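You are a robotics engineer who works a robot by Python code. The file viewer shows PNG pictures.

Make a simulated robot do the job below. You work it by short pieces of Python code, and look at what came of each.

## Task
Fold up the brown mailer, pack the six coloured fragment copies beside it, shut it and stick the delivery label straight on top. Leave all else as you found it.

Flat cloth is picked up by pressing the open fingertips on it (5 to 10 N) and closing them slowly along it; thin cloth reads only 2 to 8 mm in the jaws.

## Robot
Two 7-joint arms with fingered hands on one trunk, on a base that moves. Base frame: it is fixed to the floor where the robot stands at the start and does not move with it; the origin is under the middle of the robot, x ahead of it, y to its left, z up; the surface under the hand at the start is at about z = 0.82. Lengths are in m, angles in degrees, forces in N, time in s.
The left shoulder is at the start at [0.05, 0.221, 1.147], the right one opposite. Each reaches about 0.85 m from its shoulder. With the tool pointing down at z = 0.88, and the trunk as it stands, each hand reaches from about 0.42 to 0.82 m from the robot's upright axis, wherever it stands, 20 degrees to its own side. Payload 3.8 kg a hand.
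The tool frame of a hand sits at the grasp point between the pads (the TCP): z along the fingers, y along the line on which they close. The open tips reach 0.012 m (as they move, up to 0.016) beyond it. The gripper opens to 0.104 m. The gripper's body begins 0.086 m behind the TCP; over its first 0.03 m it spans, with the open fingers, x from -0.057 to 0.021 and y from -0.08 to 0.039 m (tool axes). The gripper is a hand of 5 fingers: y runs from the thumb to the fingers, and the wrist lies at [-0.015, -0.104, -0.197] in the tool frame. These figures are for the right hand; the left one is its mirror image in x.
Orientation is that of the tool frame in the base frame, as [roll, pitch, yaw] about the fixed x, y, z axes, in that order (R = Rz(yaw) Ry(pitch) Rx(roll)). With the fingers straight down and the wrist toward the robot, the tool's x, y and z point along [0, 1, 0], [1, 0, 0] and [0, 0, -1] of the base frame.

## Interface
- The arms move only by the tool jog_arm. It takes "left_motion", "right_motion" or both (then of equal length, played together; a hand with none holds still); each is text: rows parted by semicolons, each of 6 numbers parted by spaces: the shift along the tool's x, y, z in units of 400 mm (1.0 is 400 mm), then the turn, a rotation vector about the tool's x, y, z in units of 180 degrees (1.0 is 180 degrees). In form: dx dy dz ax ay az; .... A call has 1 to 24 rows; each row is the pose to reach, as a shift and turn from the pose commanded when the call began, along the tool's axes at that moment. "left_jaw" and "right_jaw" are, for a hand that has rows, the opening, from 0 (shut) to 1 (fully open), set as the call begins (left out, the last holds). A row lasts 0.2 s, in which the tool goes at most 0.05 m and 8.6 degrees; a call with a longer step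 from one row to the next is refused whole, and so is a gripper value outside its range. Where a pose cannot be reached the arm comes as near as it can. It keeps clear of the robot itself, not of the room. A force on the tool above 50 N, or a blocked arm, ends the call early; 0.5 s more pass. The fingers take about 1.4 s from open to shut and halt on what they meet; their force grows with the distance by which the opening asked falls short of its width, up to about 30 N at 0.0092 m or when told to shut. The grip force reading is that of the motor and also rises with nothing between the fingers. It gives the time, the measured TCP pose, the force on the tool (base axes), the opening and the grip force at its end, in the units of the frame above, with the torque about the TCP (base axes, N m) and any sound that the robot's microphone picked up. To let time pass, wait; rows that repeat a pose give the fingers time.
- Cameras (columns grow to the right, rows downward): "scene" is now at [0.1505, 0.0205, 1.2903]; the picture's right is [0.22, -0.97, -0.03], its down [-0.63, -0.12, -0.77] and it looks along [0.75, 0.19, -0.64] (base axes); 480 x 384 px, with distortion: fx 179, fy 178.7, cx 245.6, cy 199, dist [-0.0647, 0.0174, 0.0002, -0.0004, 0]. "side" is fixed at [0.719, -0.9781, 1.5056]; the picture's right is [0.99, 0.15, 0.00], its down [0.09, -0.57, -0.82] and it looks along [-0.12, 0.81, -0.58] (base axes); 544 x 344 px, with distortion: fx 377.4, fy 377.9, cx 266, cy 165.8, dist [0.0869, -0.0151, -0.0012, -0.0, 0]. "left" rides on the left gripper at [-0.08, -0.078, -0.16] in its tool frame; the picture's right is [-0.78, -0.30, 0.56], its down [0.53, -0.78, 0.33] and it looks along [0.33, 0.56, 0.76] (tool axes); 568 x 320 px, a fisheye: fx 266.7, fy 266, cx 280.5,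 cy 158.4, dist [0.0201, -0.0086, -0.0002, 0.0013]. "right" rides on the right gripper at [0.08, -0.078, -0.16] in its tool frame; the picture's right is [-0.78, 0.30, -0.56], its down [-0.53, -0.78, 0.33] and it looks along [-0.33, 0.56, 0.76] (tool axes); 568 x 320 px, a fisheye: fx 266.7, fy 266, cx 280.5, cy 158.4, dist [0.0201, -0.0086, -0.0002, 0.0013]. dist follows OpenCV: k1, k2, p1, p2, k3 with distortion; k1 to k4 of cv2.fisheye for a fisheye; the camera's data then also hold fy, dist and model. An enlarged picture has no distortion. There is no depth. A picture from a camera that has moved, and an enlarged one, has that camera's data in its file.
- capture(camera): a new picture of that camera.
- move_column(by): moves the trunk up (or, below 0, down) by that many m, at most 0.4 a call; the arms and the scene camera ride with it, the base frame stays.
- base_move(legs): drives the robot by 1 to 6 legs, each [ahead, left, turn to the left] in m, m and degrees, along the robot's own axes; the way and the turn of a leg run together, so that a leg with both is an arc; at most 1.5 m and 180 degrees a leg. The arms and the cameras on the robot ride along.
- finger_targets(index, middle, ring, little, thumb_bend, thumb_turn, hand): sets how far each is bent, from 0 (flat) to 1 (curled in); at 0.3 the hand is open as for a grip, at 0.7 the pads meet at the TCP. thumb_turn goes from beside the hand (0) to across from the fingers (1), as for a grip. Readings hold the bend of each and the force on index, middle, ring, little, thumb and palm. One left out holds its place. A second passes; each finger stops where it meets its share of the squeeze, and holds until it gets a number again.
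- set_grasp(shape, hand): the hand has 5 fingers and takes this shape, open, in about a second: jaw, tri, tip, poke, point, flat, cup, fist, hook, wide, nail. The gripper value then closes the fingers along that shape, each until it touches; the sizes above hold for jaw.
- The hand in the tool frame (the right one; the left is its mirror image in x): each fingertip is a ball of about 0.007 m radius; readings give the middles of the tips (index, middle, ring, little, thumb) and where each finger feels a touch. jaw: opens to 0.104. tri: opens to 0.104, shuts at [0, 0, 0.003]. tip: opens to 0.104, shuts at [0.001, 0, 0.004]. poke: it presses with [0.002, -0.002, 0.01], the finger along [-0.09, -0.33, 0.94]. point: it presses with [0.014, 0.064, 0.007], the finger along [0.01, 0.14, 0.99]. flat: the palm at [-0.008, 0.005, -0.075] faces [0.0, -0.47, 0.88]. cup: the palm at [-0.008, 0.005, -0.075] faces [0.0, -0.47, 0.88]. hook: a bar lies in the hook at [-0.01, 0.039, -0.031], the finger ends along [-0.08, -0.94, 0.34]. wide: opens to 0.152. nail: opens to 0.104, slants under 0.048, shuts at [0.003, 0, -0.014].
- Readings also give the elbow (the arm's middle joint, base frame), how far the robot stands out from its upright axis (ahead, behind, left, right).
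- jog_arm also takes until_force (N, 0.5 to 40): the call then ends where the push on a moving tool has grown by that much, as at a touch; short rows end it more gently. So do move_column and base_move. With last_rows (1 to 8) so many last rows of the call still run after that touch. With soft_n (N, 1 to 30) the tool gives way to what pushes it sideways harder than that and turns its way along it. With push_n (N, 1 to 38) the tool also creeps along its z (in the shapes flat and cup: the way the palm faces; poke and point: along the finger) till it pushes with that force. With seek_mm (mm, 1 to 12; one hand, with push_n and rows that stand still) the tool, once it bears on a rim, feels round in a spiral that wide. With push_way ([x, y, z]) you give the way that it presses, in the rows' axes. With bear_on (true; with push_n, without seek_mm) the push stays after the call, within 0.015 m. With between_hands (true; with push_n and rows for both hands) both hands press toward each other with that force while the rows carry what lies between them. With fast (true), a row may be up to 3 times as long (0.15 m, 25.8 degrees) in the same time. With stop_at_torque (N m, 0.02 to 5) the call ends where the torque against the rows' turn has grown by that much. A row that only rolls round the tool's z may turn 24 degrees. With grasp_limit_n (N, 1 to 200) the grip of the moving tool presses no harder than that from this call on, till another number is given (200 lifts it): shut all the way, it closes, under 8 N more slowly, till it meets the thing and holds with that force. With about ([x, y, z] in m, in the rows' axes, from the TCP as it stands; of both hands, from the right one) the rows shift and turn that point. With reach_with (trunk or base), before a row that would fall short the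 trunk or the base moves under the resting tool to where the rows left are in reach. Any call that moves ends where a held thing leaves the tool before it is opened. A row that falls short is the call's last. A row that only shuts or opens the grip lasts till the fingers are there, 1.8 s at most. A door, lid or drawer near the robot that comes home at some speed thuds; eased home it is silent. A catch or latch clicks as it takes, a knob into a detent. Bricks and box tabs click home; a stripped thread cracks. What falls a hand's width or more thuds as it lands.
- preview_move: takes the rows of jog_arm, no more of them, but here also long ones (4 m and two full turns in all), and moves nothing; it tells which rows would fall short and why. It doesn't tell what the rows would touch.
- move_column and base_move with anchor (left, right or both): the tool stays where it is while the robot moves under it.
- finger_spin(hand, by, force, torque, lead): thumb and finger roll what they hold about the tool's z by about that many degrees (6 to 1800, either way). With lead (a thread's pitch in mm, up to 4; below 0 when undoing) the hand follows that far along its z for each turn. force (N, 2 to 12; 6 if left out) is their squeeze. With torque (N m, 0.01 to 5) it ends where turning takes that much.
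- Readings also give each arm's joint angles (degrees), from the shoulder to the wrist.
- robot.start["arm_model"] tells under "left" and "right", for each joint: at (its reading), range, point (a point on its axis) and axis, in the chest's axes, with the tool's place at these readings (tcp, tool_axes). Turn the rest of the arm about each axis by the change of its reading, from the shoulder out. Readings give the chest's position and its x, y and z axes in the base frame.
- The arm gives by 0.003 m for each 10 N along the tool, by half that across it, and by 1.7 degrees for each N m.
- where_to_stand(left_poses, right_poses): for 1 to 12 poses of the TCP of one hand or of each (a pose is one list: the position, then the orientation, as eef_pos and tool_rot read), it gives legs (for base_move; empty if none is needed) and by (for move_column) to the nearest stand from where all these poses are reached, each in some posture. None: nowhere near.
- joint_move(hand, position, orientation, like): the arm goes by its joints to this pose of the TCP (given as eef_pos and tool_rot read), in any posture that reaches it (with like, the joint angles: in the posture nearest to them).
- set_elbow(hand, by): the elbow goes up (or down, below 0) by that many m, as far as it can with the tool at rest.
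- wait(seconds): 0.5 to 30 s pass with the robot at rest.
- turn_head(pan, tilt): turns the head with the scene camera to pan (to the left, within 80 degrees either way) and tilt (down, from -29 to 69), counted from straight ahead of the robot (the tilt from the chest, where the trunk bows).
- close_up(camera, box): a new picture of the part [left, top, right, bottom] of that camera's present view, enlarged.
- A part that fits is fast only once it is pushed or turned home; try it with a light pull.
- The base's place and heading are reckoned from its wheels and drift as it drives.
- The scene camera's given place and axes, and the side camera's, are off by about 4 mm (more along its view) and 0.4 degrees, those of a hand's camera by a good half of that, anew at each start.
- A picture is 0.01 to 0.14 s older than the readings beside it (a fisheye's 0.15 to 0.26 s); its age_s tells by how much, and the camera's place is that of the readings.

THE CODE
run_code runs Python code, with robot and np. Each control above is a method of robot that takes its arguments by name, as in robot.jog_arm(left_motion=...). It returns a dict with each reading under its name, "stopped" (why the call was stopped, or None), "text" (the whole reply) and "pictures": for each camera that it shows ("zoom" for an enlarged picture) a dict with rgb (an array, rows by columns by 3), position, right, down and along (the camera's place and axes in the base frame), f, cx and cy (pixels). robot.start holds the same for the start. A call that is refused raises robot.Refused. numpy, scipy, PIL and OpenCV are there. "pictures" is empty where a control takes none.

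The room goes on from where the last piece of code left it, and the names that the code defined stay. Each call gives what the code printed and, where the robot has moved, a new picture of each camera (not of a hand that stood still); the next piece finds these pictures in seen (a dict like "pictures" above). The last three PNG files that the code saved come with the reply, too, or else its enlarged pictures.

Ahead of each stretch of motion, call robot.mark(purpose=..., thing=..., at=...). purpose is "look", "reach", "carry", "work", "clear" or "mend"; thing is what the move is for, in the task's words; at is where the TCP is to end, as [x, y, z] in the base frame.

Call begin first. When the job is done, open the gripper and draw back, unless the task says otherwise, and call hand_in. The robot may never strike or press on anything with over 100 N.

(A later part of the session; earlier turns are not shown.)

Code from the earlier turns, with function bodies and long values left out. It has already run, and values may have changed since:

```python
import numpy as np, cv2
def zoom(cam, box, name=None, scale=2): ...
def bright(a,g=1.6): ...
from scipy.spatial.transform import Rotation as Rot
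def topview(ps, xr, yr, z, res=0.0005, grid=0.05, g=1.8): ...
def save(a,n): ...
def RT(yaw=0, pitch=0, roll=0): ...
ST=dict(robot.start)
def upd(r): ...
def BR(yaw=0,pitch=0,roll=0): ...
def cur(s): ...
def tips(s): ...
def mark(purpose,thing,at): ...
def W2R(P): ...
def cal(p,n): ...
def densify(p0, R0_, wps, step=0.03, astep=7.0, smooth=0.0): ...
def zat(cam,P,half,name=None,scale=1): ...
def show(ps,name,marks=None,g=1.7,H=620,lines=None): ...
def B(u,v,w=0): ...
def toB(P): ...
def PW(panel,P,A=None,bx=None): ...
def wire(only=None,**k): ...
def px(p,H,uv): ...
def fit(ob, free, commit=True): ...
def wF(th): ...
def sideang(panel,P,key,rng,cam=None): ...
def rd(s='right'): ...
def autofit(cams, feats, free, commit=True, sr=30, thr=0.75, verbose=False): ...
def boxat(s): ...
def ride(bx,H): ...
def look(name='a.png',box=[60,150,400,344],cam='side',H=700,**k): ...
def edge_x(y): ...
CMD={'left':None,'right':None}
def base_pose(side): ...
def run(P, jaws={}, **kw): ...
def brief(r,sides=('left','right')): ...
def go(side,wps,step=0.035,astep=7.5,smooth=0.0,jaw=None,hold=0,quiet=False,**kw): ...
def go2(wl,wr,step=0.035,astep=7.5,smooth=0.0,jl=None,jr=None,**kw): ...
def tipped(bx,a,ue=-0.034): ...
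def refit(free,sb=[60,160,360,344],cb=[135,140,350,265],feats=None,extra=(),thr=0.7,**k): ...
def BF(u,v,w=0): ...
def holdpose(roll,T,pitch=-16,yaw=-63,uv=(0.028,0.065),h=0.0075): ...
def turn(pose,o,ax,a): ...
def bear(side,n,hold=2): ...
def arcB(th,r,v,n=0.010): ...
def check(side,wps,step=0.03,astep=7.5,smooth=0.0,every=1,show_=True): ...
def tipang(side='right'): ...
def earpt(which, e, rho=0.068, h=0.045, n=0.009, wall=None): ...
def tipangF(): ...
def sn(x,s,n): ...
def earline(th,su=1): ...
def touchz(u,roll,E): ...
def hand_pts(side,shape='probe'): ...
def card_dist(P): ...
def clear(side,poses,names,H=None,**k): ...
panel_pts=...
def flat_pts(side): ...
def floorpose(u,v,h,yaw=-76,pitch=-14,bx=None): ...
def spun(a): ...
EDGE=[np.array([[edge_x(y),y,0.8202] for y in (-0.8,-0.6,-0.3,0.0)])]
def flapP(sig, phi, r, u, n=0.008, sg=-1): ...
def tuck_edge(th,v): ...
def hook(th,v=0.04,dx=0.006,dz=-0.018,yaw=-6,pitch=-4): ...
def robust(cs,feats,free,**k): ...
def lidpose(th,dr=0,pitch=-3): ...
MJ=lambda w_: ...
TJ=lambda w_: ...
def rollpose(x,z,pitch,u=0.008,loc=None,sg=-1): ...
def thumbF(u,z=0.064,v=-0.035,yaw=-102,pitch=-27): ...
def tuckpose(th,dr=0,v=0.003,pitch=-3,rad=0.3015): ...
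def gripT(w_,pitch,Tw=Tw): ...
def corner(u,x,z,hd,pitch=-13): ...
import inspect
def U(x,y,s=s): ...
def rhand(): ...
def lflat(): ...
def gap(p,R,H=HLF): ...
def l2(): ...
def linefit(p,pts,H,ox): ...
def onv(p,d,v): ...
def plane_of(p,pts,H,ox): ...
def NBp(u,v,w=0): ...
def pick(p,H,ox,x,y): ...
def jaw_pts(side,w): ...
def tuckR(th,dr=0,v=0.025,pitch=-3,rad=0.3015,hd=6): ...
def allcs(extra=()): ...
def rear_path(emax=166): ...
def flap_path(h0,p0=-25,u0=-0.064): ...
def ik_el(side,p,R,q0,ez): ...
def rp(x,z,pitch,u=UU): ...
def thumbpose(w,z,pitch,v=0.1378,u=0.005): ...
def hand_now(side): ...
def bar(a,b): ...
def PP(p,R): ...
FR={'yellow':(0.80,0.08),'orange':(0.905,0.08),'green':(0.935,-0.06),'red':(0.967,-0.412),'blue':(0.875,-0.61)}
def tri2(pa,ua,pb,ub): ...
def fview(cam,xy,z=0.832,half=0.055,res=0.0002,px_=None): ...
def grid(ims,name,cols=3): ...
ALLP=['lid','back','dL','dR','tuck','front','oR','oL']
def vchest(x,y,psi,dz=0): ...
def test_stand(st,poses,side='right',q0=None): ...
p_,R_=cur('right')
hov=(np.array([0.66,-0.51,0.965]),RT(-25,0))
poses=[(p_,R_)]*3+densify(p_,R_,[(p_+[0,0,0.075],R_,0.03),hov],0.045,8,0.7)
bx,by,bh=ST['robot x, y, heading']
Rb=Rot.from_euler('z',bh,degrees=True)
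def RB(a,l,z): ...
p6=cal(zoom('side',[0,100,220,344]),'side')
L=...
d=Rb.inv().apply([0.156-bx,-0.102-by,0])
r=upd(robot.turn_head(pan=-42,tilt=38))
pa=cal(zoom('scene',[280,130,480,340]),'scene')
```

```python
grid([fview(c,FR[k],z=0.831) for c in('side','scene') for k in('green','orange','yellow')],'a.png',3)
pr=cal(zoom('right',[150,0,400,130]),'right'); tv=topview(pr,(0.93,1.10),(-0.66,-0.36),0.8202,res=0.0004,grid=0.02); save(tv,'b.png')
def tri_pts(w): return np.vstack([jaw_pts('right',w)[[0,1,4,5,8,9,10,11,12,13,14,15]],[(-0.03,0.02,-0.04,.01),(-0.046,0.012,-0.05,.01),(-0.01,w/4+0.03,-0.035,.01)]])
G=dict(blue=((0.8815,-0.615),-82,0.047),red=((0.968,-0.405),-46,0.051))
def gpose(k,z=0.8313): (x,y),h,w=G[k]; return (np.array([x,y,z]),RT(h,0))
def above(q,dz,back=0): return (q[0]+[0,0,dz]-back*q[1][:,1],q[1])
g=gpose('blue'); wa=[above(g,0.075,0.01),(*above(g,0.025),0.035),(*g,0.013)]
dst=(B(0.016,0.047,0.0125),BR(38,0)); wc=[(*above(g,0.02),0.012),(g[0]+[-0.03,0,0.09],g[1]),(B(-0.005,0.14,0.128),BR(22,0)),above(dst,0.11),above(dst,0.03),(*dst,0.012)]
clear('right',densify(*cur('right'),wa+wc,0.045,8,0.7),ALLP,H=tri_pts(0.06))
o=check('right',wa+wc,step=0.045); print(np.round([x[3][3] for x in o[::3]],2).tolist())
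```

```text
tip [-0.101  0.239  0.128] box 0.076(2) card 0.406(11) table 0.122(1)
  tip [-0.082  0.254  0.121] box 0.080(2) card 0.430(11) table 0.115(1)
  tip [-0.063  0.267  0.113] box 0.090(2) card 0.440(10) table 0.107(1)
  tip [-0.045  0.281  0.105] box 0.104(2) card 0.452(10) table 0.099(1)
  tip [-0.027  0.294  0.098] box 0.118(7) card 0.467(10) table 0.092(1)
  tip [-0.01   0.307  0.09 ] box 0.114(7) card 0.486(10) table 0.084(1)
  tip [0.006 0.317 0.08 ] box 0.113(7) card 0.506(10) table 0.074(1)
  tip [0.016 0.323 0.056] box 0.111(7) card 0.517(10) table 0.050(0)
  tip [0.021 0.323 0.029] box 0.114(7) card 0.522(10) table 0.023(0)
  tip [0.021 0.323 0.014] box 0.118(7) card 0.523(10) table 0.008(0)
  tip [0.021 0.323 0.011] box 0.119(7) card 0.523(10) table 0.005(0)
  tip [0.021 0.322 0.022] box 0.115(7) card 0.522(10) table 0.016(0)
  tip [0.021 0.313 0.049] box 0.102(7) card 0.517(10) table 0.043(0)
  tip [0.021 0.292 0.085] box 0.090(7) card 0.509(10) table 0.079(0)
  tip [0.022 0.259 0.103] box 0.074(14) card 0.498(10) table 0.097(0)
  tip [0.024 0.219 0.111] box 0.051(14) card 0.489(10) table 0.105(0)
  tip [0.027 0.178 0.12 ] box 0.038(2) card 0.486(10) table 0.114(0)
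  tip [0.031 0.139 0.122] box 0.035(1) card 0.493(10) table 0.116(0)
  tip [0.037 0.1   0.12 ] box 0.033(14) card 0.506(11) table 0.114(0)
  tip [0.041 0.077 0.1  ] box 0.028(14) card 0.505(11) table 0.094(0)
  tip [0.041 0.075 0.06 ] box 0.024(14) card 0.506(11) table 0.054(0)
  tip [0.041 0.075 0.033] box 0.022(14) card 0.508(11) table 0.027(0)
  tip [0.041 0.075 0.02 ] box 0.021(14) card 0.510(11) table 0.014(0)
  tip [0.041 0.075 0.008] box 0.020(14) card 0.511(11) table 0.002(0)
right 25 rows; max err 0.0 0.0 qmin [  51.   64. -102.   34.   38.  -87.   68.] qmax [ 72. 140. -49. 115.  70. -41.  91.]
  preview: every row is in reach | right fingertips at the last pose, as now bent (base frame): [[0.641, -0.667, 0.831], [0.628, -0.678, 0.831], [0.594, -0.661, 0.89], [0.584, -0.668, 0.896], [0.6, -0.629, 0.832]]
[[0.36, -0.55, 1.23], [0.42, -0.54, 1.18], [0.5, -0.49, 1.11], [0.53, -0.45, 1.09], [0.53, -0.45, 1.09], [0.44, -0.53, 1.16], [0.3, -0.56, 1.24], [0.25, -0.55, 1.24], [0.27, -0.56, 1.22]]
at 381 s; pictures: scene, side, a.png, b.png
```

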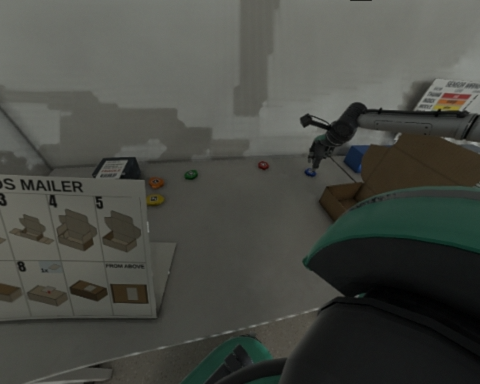

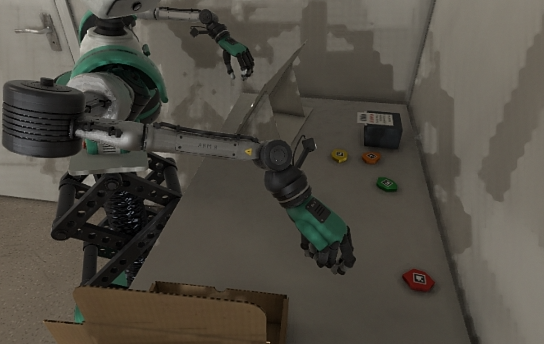

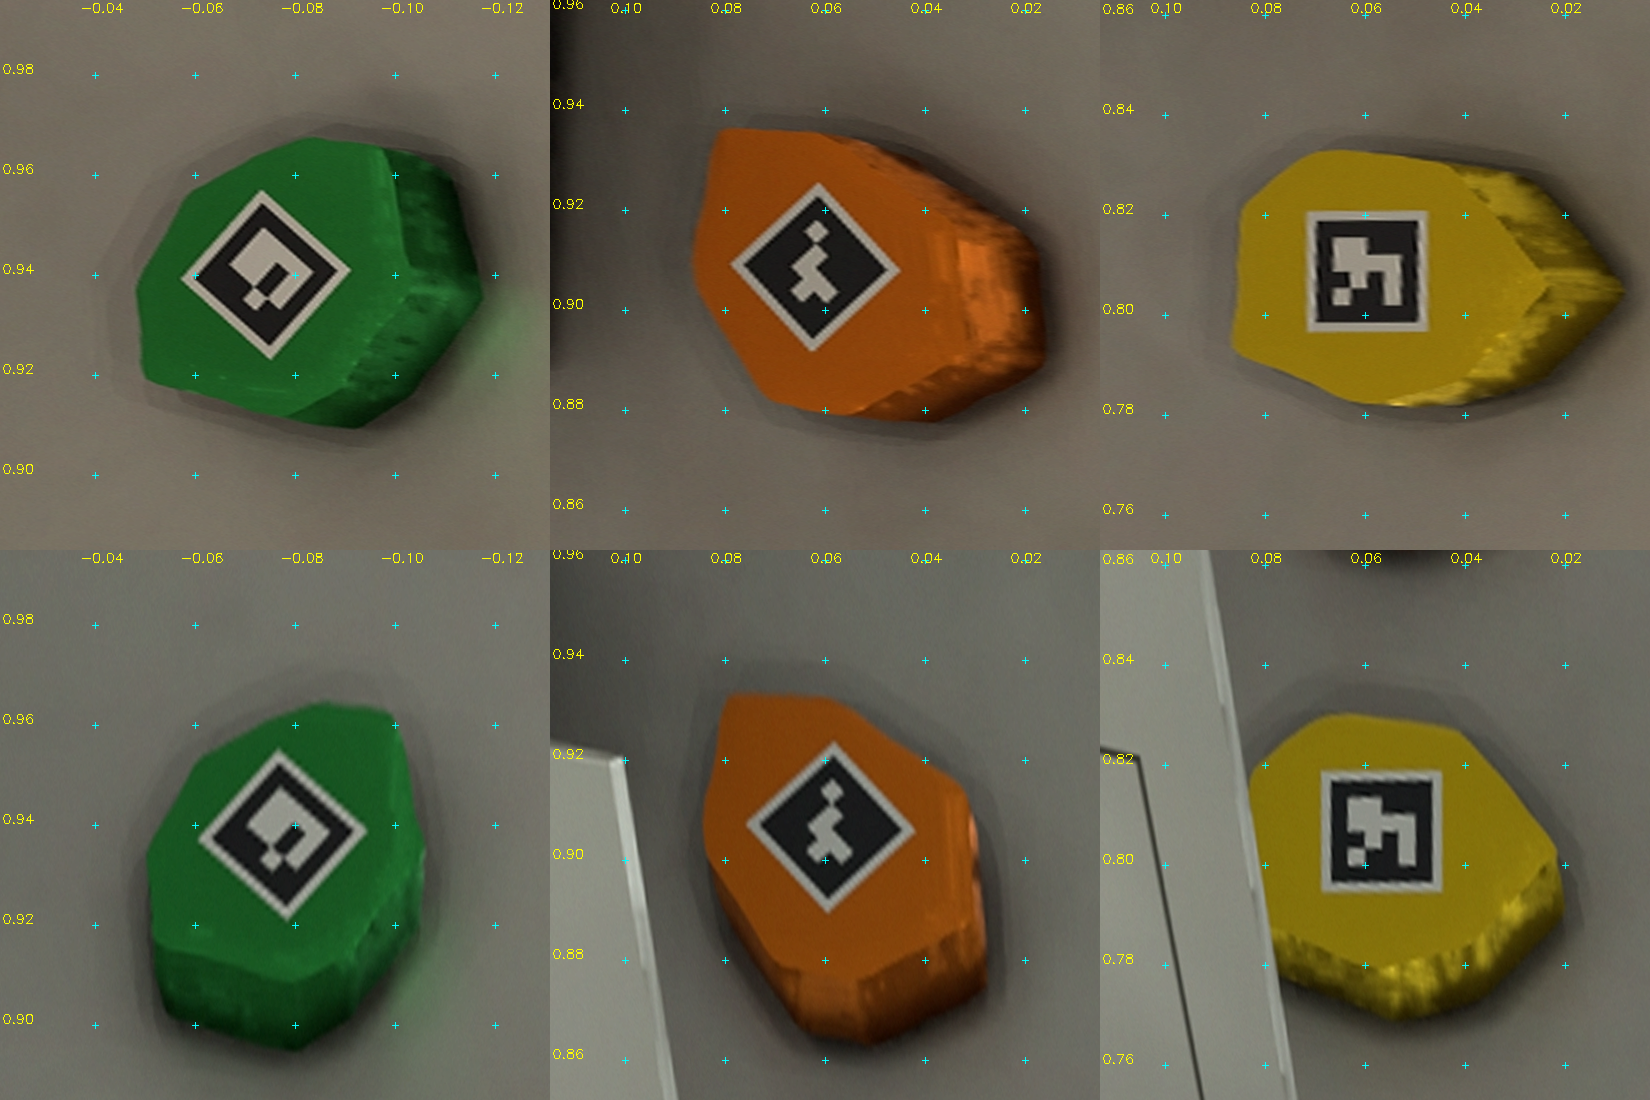

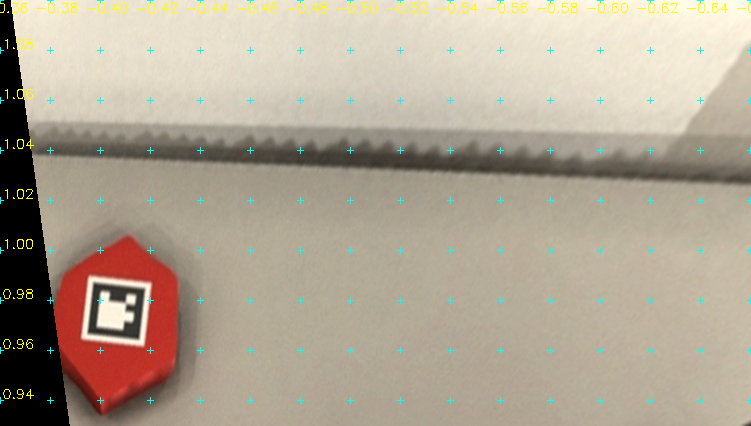

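```python
def pickup(k,wa,pre=0):
    g=gpose(k); mark('reach',k+' fragment',g[0])
    b=base_pose('right'); poses=[cur('right') if pre else b]*pre+densify(*(cur('right') if pre else b),wa,0.045,8,0.7)
    r=run({'right':poses},{'right':(G[k][2]+0.02)/0.104}); brief(r,('right',)); print('   err',np.round((cur('right')[0]-g[0])*1000,1),'elbow',ST['right_elbow'])
    if r['stopped'] or np.linalg.norm(cur('right')[0]-g[0])>0.004 or np.linalg.norm(ST['right_wrist_force'])>7: return False
    CMD['right']=g
    r=run({'right':[g]*6},{'right':0.0},grasp_limit_n=10); brief(r,('right',))
    return ST['right_grasp_force']>6 and ST['right_width']>G[k][2]-0.014
def carry(k,wc):
    mark('carry',k+' fragment',wc[-1][0])
    r=go('right',wc,step=0.045,astep=8,smooth=0.7); print('   elbow',ST['right_elbow'],np.round(toB(tips('right')[[0,1,4]]),3).tolist()); return r
ok=pickup('blue',wa); pz=zat('right',cur('right')[0],100)
if ok: r=carry('blue',wc)
show([pz,zat('right',cur('right')[0],140)],'a.png',H=520,g=2.0)
```

```text
t 383.3 stopped None
  right [0.8835, -0.6155, 0.8307] [179.8, 0.2, 7.9] F [-1.5, 0.7, 2.0] w 0.0679 g 0.2 ff [0.0, 1.1, 0.0, 0.0, 0.3, 0.1] q [62, 62, -44, 32, 33, -75, 80]
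  > right_touch: [-, [-0.0115, 0.0396, 0.0116], -, -, -]
   err [ 2.  -0.5 -0.6] elbow [0.5376, -0.4374, 1.074]
t 385.0 stopped None
  right [0.8838, -0.6153, 0.8309] [179.9, 0.1, 7.9] F [-0.4, 0.0, 1.1] w 0.0453 g 9.5 ff [4.4, 3.7, 0.1, 0.0, 8.4, 0.1] q [62, 62, -44, 32, 33, -75, 80]
  > left_mean force: [0.06, 0.01, 0.18]
  > right_mean force: [-0.27, -0.43, 1.71]
  > right_touch: [[0.0103, 0.0261, 0.0049], [-0.0075, 0.0217, 0.0041], -, -, [-0.0009, -0.0279, 0.0039]]
t 388.5 stopped None
  right [0.6151, -0.6518, 0.8349] [-179.9, -0.1, 39.4] F [-0.6, -0.3, 2.6] w 0.0438 g 10.0 ff [7.3, 4.4, 0.0, 0.1, 10.5, 0.0] q [61, 131, -98, 111, 49, -35, 93]
  > right_touch: [[0.0106, 0.0261, 0.0072], [-0.0079, 0.0214, 0.0037], -, -, [0.0004, -0.0287, 0.0046]]
   err mm [-1.2 -0.2  0.2] rows 14
   elbow [0.289, -0.553, 1.2443] [[0.034, 0.071, 0.008], [0.041, 0.055, 0.01], [-0.01, 0.026, 0.01]]
at 388 s; pictures: scene, right, side, a.png
```

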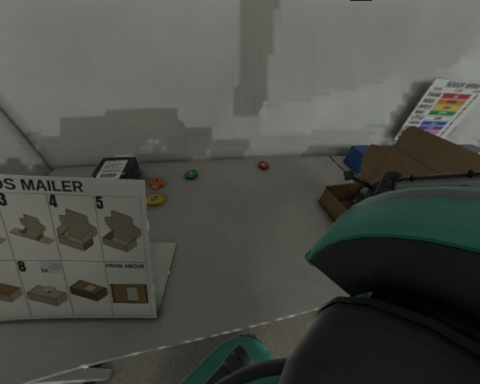

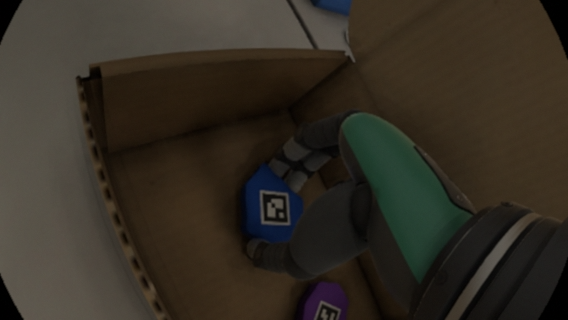

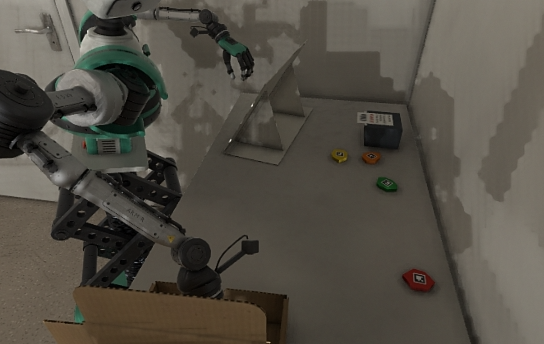

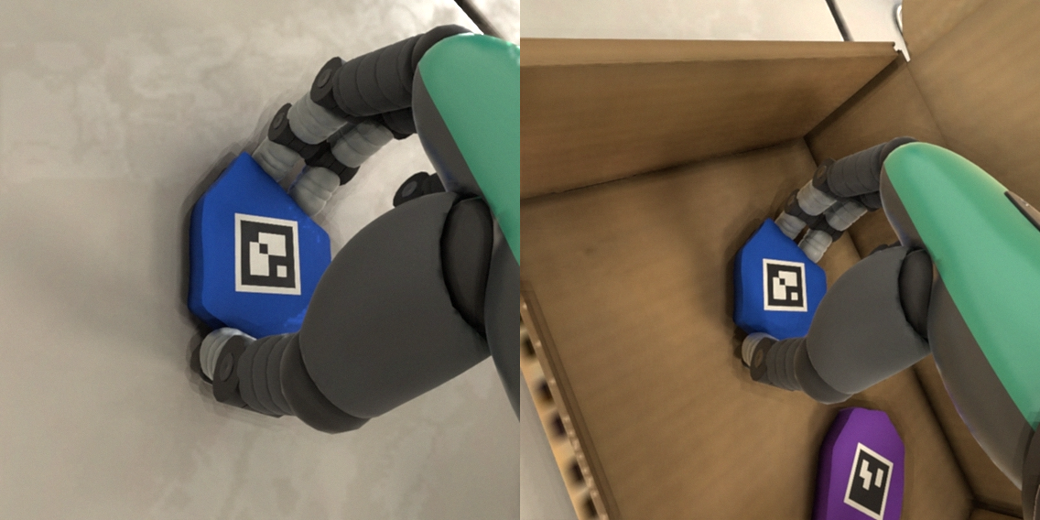

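```python
def out_of_box(g,via=None):
    p,R=base_pose('right'); b=toB(p)
    w=[(B(b[0]-0.002,b[1],0.07),R,0.03),(B(min(b[0],0)-0.008,b[1]+0.008,0.125),R)]
    return w+(via or [])+[above(g,0.08,0.02),(*above(g,0.025),0.035),(*g,0.013)]
def into_box(g,dst,via=None):
    return [(*above(g,0.02),0.012),above(g,0.085,0.02)]+(via or [])+[(B(toB(dst[0])[0]-0.008,toB(dst[0])[1]+0.01,0.128),dst[1]),above(dst,0.03),(*dst,0.012)]
def dry(wa,wc,w,verbose=False):
    import io,contextlib
    from scipy.spatial import cKDTree
    T_=cKDTree(panel_pts(['lid','back','dL','dR','tuck','front','iR','iL'])); out=[]
    for ps,H in ((densify(*cur('right'),wa,0.045,8,0.7),tri_pts(w+0.02)),(densify(*wa[-1][:2],wc,0.045,8,0.7),tri_pts(w))):
        for p_,R_ in ps:
            P=p_+H[:,:3]@R_.T; out.append(((T_.query(P)[0]-H[:,3]).min(),(card_dist(P)-H[:,3]).min(),(1.036+0.033*(P[:,1]+0.43)-P[:,0]-H[:,3]).min()))
    print('clear box/card/wall',np.round(np.min(out,0),3))
    o=check('right',wa+wc,step=0.045); return max(x[1] for x in o)<0.002 and np.min(out)>0.002
g=gpose('red'); dst=(B(-0.035,0.052,0.0127),BR(68,0))
wa=out_of_box(g,[(np.array([0.76,-0.54,0.95]),RT(-48,0))]); wc=into_box(g,dst,[(np.array([0.76,-0.53,0.95]),RT(-32,0))])
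if dry(wa,wc,0.051):
    ok=pickup('red',wa,pre=3); pz=zat('right',cur('right')[0],100)
    if ok: r=carry('red',wc)
    show([pz,zat('right',cur('right')[0],140)],'a.png',H=520,g=2.0)
```

```text
clear box/card/wall [0.019 0.38  0.021]
right 33 rows; max err 0.0 0.0 qmin [  48.   52. -105.   43.   34.  -82.   36.] qmax [ 77. 143. -46. 118.  82. -26.  88.]
  preview: every row is in reach | right fingertips at the last pose, as now bent (base frame): [[0.649, -0.602, 0.831], [0.639, -0.617, 0.832], [0.606, -0.622, 0.901], [0.601, -0.633, 0.906], [0.588, -0.589, 0.832]]
t 392.6 stopped None
  right [0.9673, -0.402, 0.8324] [-179.7, -0.1, 44.0] F [0.5, 0.3, 1.1] w 0.0721 g 0.0 ff [0.0, 0.8, 0.1, 0.0, 0.1, 0.0] q [64, 50, -42, 44, 28, -70, 64]
  > right_touch: [-, [-0.0128, 0.0433, 0.0124], -, -, -]
   err [-0.7  3.   1.1] elbow [0.5585, -0.3862, 1.0553]
t 394.3 stopped None
  right [0.9685, -0.4066, 0.8308] [179.7, 0.0, 44.2] F [-0.2, 0.1, 3.3] w 0.0479 g 10.3 ff [2.7, 0.4, 0.0, 0.1, 2.1, 0.0] q [64, 50, -42, 44, 28, -70, 64]
  > left_mean force: [-0.24, 0.11, -0.01]
  > right_mean force: [0.42, 0.14, 2.99]
  > right_touch: [[0.0107, 0.0265, 0.01], [-0.0077, 0.0218, 0.004], -, -, [0.0012, -0.0344, 0.0077]]
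t 398.2 stopped None
  right [0.6197, -0.6018, 0.8382] [180.0, 0.1, 69.6] F [0.6, 0.6, 7.9] w 0.0443 g 10.0 ff [5.1, 5.5, 0.1, 0.0, 10.7, 0.0] q [67, 135, -102, 114, 59, -20, 55]
  > right_touch: [[0.0079, 0.0207, 0.0039], [-0.0083, 0.0227, 0.0029], -, -, [-0.0007, -0.0286, 0.0041]]
   err mm [-0.4 -1.3  3.3] rows 17
   elbow [0.2619, -0.5544, 1.2392] [[-0.031, 0.078, 0.012], [-0.015, 0.073, 0.011], [-0.045, 0.02, 0.013]]
at 398 s; pictures: scene, right, side, a.png
```

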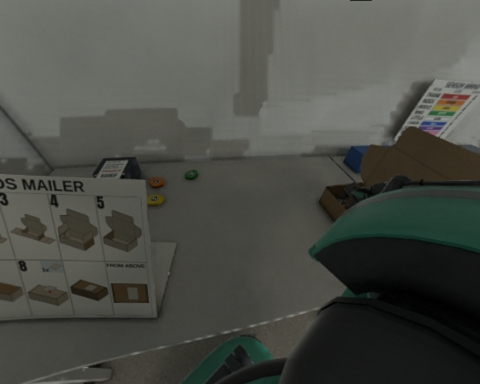

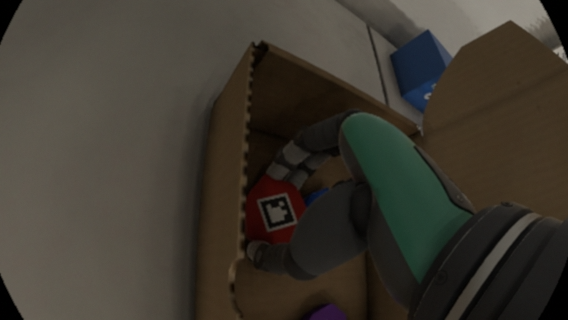

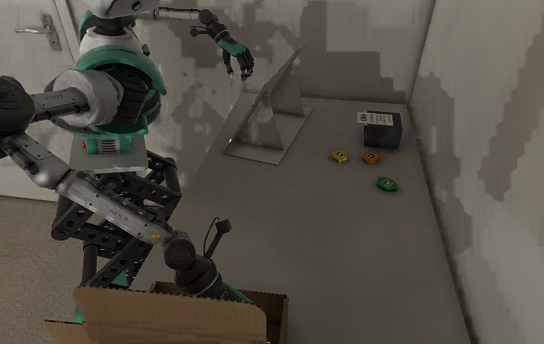

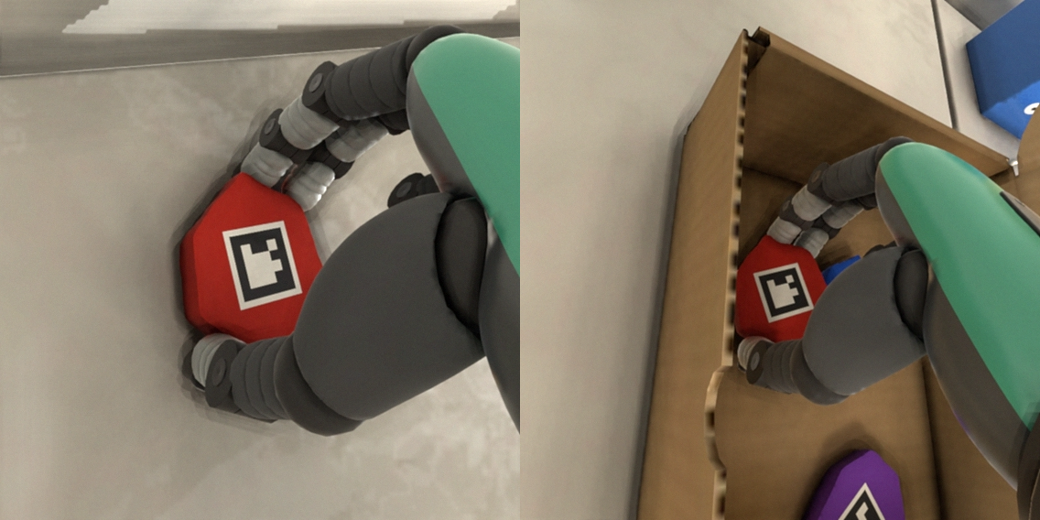

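```python
src=inspect.getsource(pickup).replace('[g]*6','[g]*7'); exec(src)
tv=topview(cal(zoom('right',[170,100,420,320]),'right'),(0.45,0.70),(-0.73,-0.54),0.831,res=0.0004,grid=0.02,g=2.2); save(tv,'b.png')
G.update(green=((0.940,-0.0755),-16,0.053),yellow=((0.808,0.0555),40,0.052),orange=((0.908,0.064),9,0.056))
g=gpose('green'); dst=(B(-0.038,-0.022,0.017),BR(62,0))
wa=out_of_box(g,[(np.array([0.72,-0.45,0.95]),RT(-19,0))]); wc=into_box(g,dst,[(np.array([0.70,-0.45,0.95]),RT(-24,0))])
if dry(wa,wc,0.053):
    ok=pickup('green',wa,pre=3); pz=zat('right',cur('right')[0],100)
    if ok: r=carry('green',wc)
    show([pz,zat('right',cur('right')[0],140)],'a.png',H=520,g=2.0)
```

```text
clear box/card/wall [0.013 0.181 0.051]
right 42 rows; max err 0.046 5.0 qmin [ 29.  29. -98.  50. -35. -88.  35.] qmax [102. 145. -51. 131.  87. -11. 170.]
  preview: right hand would fall short: row 22, 23, 24 (row 22: joint 2 at its end (1 is at the shoulder); short by 0.078 m and 1.0 degrees; another posture of the arm reaches the last pose; with reach_with the robot looks for a place from which the rows are in reach) | right fingertips at the last pose, as now bent (base frame): [[0.572, -0.606, 0.835], [0.566, -0.622, 0.835], [0.531, -0.622, 0.904], [0.524,
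at 398 s; pictures: scene, side, b.png
```

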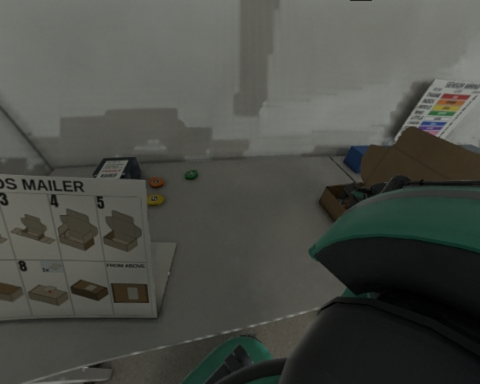

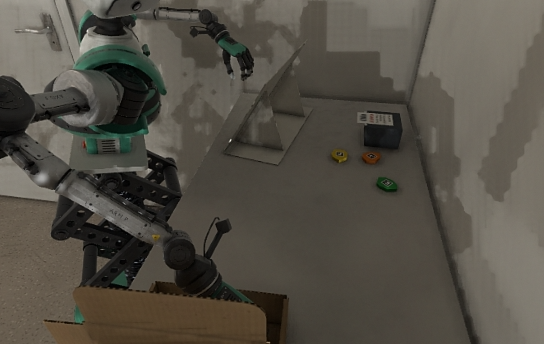

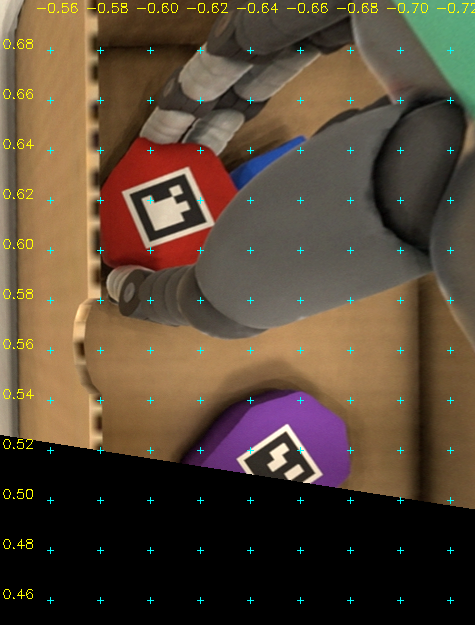

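```python
g=gpose('green'); dst=(B(-0.002,-0.001,0.021),BR(8,0))
wa=out_of_box(g,[(np.array([0.72,-0.45,0.95]),RT(-19,0))]); wc=into_box(g,dst,[(np.array([0.70,-0.43,0.95]),RT(-58,0))])
if dry(wa,wc,0.053):
    ok=pickup('green',wa,pre=3); pz=zat('right',cur('right')[0],100)
    if ok: r=carry('green',wc)
    show([pz,zat('right',cur('right')[0],140)],'a.png',H=520,g=2.0)
```

```text
clear box/card/wall [0.015 0.175 0.051]
right 43 rows; max err 0.0 0.0 qmin [ 54.  29. -98.  50.  31. -99.  35.] qmax [ 78. 145. -51. 128.  86. -20. 116.]
  preview: every row is in reach | right fingertips at the last pose, as now bent (base frame): [[0.579, -0.662, 0.839], [0.563, -0.665, 0.839], [0.542, -0.637, 0.909], [0.53, -0.637, 0.914], [0.561, -0.604, 0.839]]
t 403.2 stopped None
  right [0.9382, -0.0772, 0.8303] [180.0, 0.2, 73.7] F [-0.3, -0.4, 1.9] w 0.074 g 0.1 ff [0.0, 2.0, 0.0, 0.0, 0.0, 0.0] q [68, 26, -47, 51, 20, -74, 61]
  > right_touch: [-, [-0.0113, 0.043, 0.0125], -, -, -]
   err [-1.8 -1.7 -1. ] elbow [0.5696, -0.2609, 1.0321]
t 405.1 stopped None
  right [0.9397, -0.0761, 0.8328] [179.7, 0.0, 74.4] F [1.1, -0.7, 2.5] w 0.0502 g 0.2 ff [3.2, 0.0, 0.0, 0.0, 0.5, 0.0] q [69, 25, -47, 50, 20, -73, 60]
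  > left_mean force: [-0.01, -0.13, -0.02]
  > right_mean force: [0.23, -0.31, 1.85]
  > right_touch: [[0.0112, 0.025, 0.0114], -, -, -, [0.0006, -0.0313, 0.0028]]
at 405 s; pictures: scene, right, side, a.png
```

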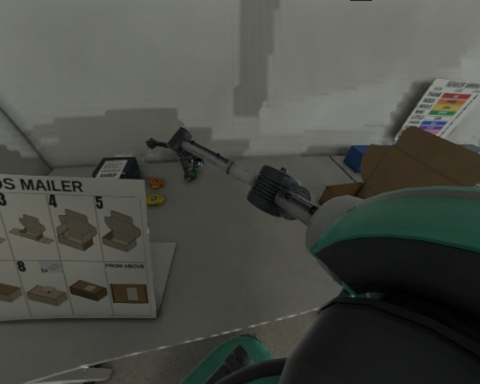

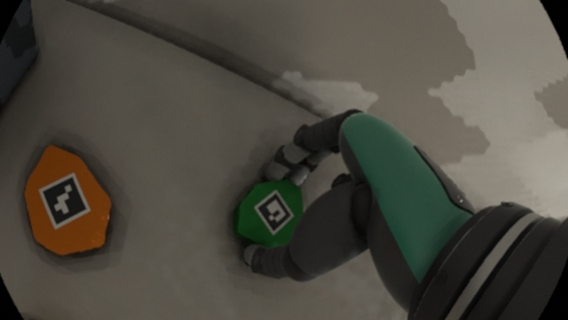

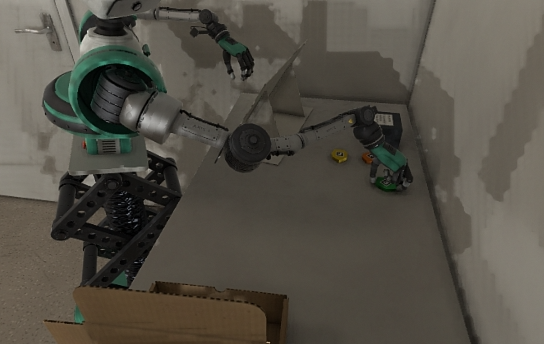

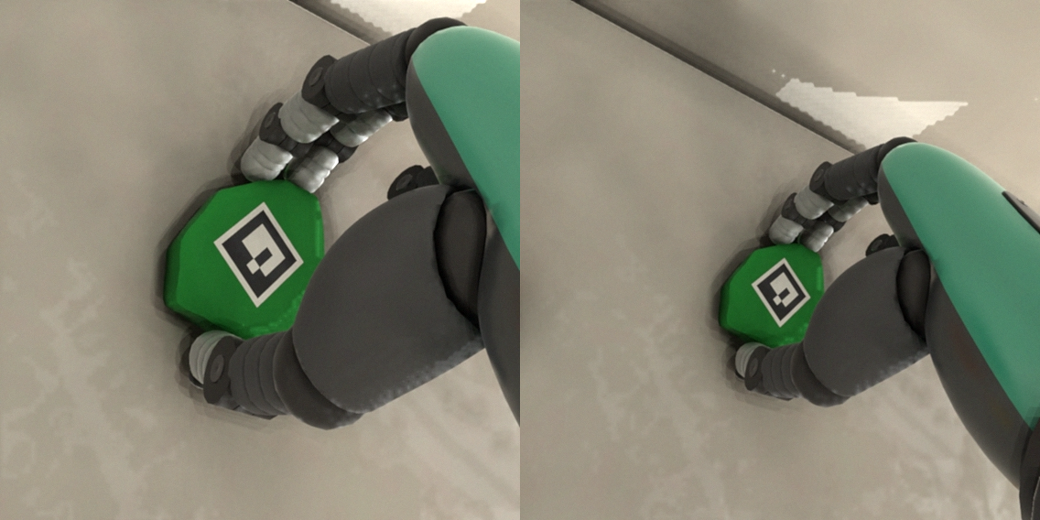

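```python
im=[fview('right',FR['orange'],z=0.831)]
r=upd(robot.wait(seconds=0.5)); brief(r,('right',))
if ST['right_grasp_force']>6 and ST['right_width']>0.04: r=carry('green',wc)
pr=zat('right',cur('right')[0],140); im.append(cv2.resize(bright(pr['rgb'],2.0),(550,550))); grid(im,'b.png',2)
```

```text
Traceback (most recent call last):
  File "code209", line 2, in <module>
    im=[fview('right',FR['orange'],z=0.831)]
        ~~~~~^^^^^^^^^^^^^^^^^^^^^^^^^^^^^^
  File "code186", line 6, in fview
    q=zat(cam,P,h); return topview(q,(xy[0]-half,xy[0]+half),(xy[1]-half,xy[1]+half),z,res=res,grid=0.02,g=1.6)[:550,:550]
  File "code14", line 13, in zat
    return cal(zoom(cam,[cx-hx,cy-hy,cx+hx,cy+hy]),cam)
               ~~~~^^^^^^^^^^^^^^^^^^^^^^^^^^^^^^^
  File "code2", line 3, in zoom
    r=robot.close_up(camera=cam, box=[int(b) for b in box])
Refused: -21 is not a number from 0 to 320
at 405 s; pictures: none, as the robot has not moved
```

```python
exec(inspect.getsource(fview).replace("q=zat(cam,P,h)","q=zat(cam,P,min(h,150))"))
im=[fview('right',FR['orange'],z=0.831)]
r=upd(robot.wait(seconds=0.5)); brief(r,('right',))
if ST['right_grasp_force']>6 and ST['right_width']>0.04: r=carry('green',wc)
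pr=zat('right',cur('right')[0],140); im.append(cv2.resize(bright(pr['rgb'],2.0),(550,550))); grid(im,'b.png',2)
```

```text
t 405.6 stopped None
  right [0.9393, -0.0746, 0.8325] [179.8, 0.0, 74.4] F [-0.8, 0.1, 3.0] w 0.046 g 10.3 ff [5.9, 2.9, 0.0, 0.1, 7.5, 0.0] q [69, 25, -47, 50, 20, -73, 60]
  > left_mean force: [0.09, 0.0, -0.11]
  > right_mean force: [0.09, 0.0, 2.27]
  > right_touch: [[0.0073, 0.0202, 0.0074], [-0.0095, 0.0261, 0.0046], -, -, [0.0006, -0.0304, 0.0032]]
t 410.4 stopped None
  right [0.573, -0.6398, 0.8463] [179.4, -0.6, 9.7] F [-0.2, 0.0, 8.3] w 0.0433 g 10.1 ff [13.8, 3.8, 0.0, 0.0, 10.2, 0.0] q [46, 132, -88, 119, 55, -51, 124]
  > right_touch: [[0.01, 0.0205, 0.0084], [-0.0088, 0.0254, 0.0038], -, -, [-0.0002, -0.03, 0.0028]]
   err mm [ 5.1 -5.2  3.1] rows 22
   elbow [0.3194, -0.5369, 1.287] [[0.023, 0.016, 0.021], [0.035, -0.001, 0.021], [-0.032, -0.001, 0.021]]
at 410 s; pictures: scene, right, side, b.png
```

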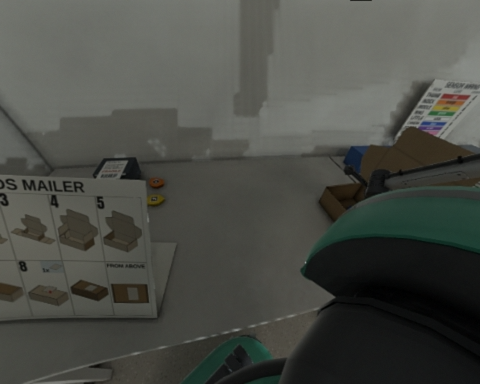

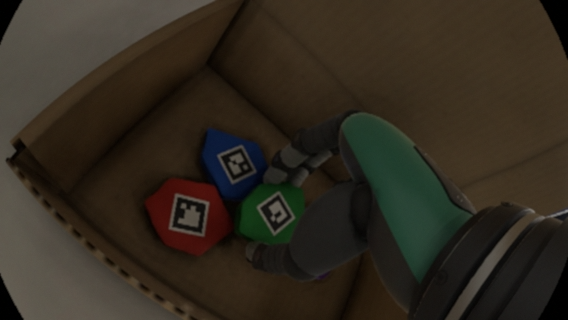

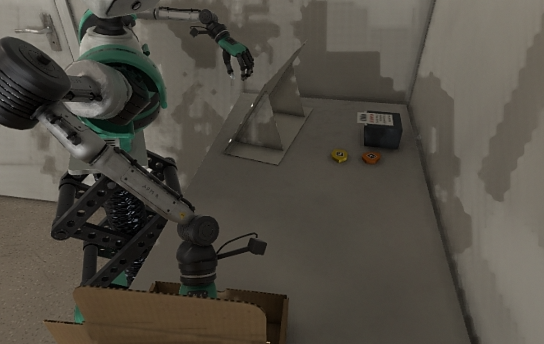

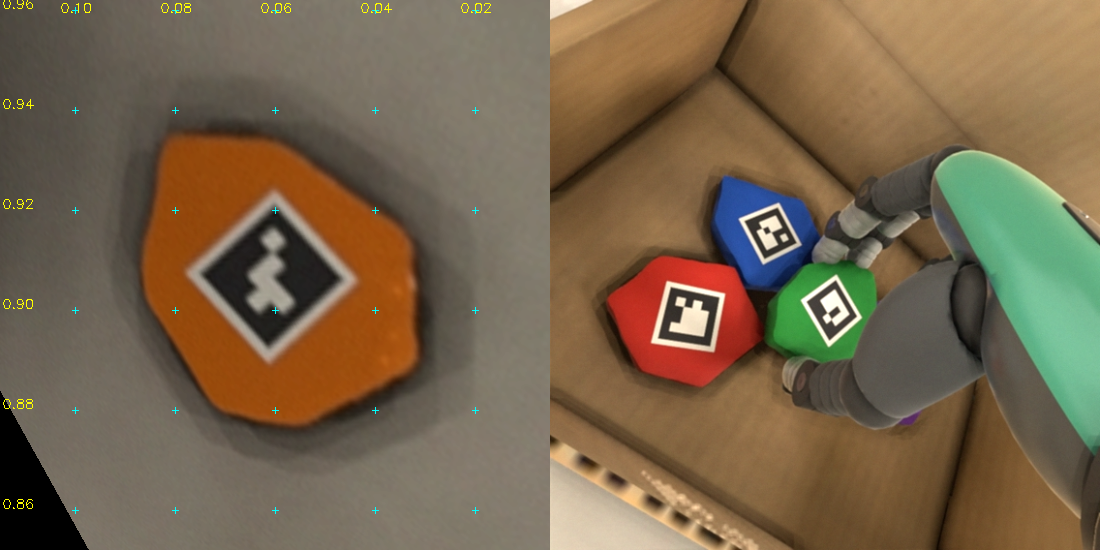

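```python
exec(src.replace('[g]*7','[g]*8'))
G.update(yellow=((0.808,0.055),44,0.051),orange=((0.9065,0.064),9,0.056))
g=gpose('yellow'); dst=(B(0.004,-0.051,0.0235),BR(-4,0))
wa=out_of_box(g,[(np.array([0.70,-0.43,0.955]),RT(-45,0)),(np.array([0.80,-0.16,0.94]),RT(10,0))]); wc=into_box(g,dst,[(np.array([0.79,-0.16,0.94]),RT(2,0)),(np.array([0.66,-0.45,0.955]),RT(-62,0))])
if dry(wa,wc,0.051):
    ok=pickup('yellow',wa,pre=3); pz=zat('right',cur('right')[0],100)
    if ok: r=carry('yellow',wc)
    show([pz,zat('right',cur('right')[0],140)],'a.png',H=520,g=2.0)
```

```text
clear box/card/wall [0.014 0.069 0.188]
right 51 rows; max err 0.0003 0.0 qmin [  33.   32. -107.   78.   43.  -88.   17.] qmax [ 88. 145. -28. 133.  73. -53. 120.]
  preview: every row is in reach | right fingertips at the last pose, as now bent (base frame): [[0.531, -0.666, 0.84], [0.512, -0.675, 0.84], [0.497, -0.64, 0.909], [0.485, -0.639, 0.915], [0.524, -0.61, 0.841]]
t 416.7 stopped None
  right [0.8085, 0.056, 0.8317] [179.8, -0.2, 134.2] F [-0.3, -0.4, 1.0] w 0.0708 g 0.0 ff [0.0, 1.5, 0.1, 0.0, 0.0, 0.0] q [58, 30, -46, 77, 42, -64, 15]
  > right_touch: [-, [-0.013, 0.0431, 0.012], -, -, -]
   err [0.5 1.  0.4] elbow [0.5498, -0.292, 0.9931]
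t 418.7 stopped None
  right [0.8075, 0.0556, 0.8322] [-179.9, 0.1, 133.6] F [-0.3, 1.2, 2.6] w 0.0481 g 10.3 ff [7.0, 4.4, 0.0, 0.0, 9.1, 0.1] q [58, 30, -46, 78, 42, -64, 16]
  > left_mean force: [0.01, -0.17, 0.09]
  > right_mean force: [0.15, 0.44, 1.25]
  > right_touch: [[0.0106, 0.0298, 0.0073], [-0.0055, 0.0251, 0.0031], -, -, [0.0008, -0.0276, 0.0034]]
t 426.2 stopped None
  right [0.5162, -0.6416, 0.847] [179.7, 0.0, -3.2] F [0.2, 0.2, 1.9] w 0.0446 g 9.6 ff [6.0, 4.0, 0.1, 0.1, 9.3, 0.0] q [60, 137, -97, 124, 55, -63, 127]
  > right_touch: [[0.0082, 0.0256, 0.0047], [-0.0055, 0.0225, 0.0052], -, -, [0.0008, -0.0276, 0.0029]]
   err mm [-1.8  0.1  1.3] rows 26
   elbow [0.262, -0.546, 1.2646] [[0.035, -0.047, 0.021], [0.029, -0.063, 0.021], [-0.03, -0.05, 0.021]]
at 426 s; pictures: scene, right, side, a.png
```

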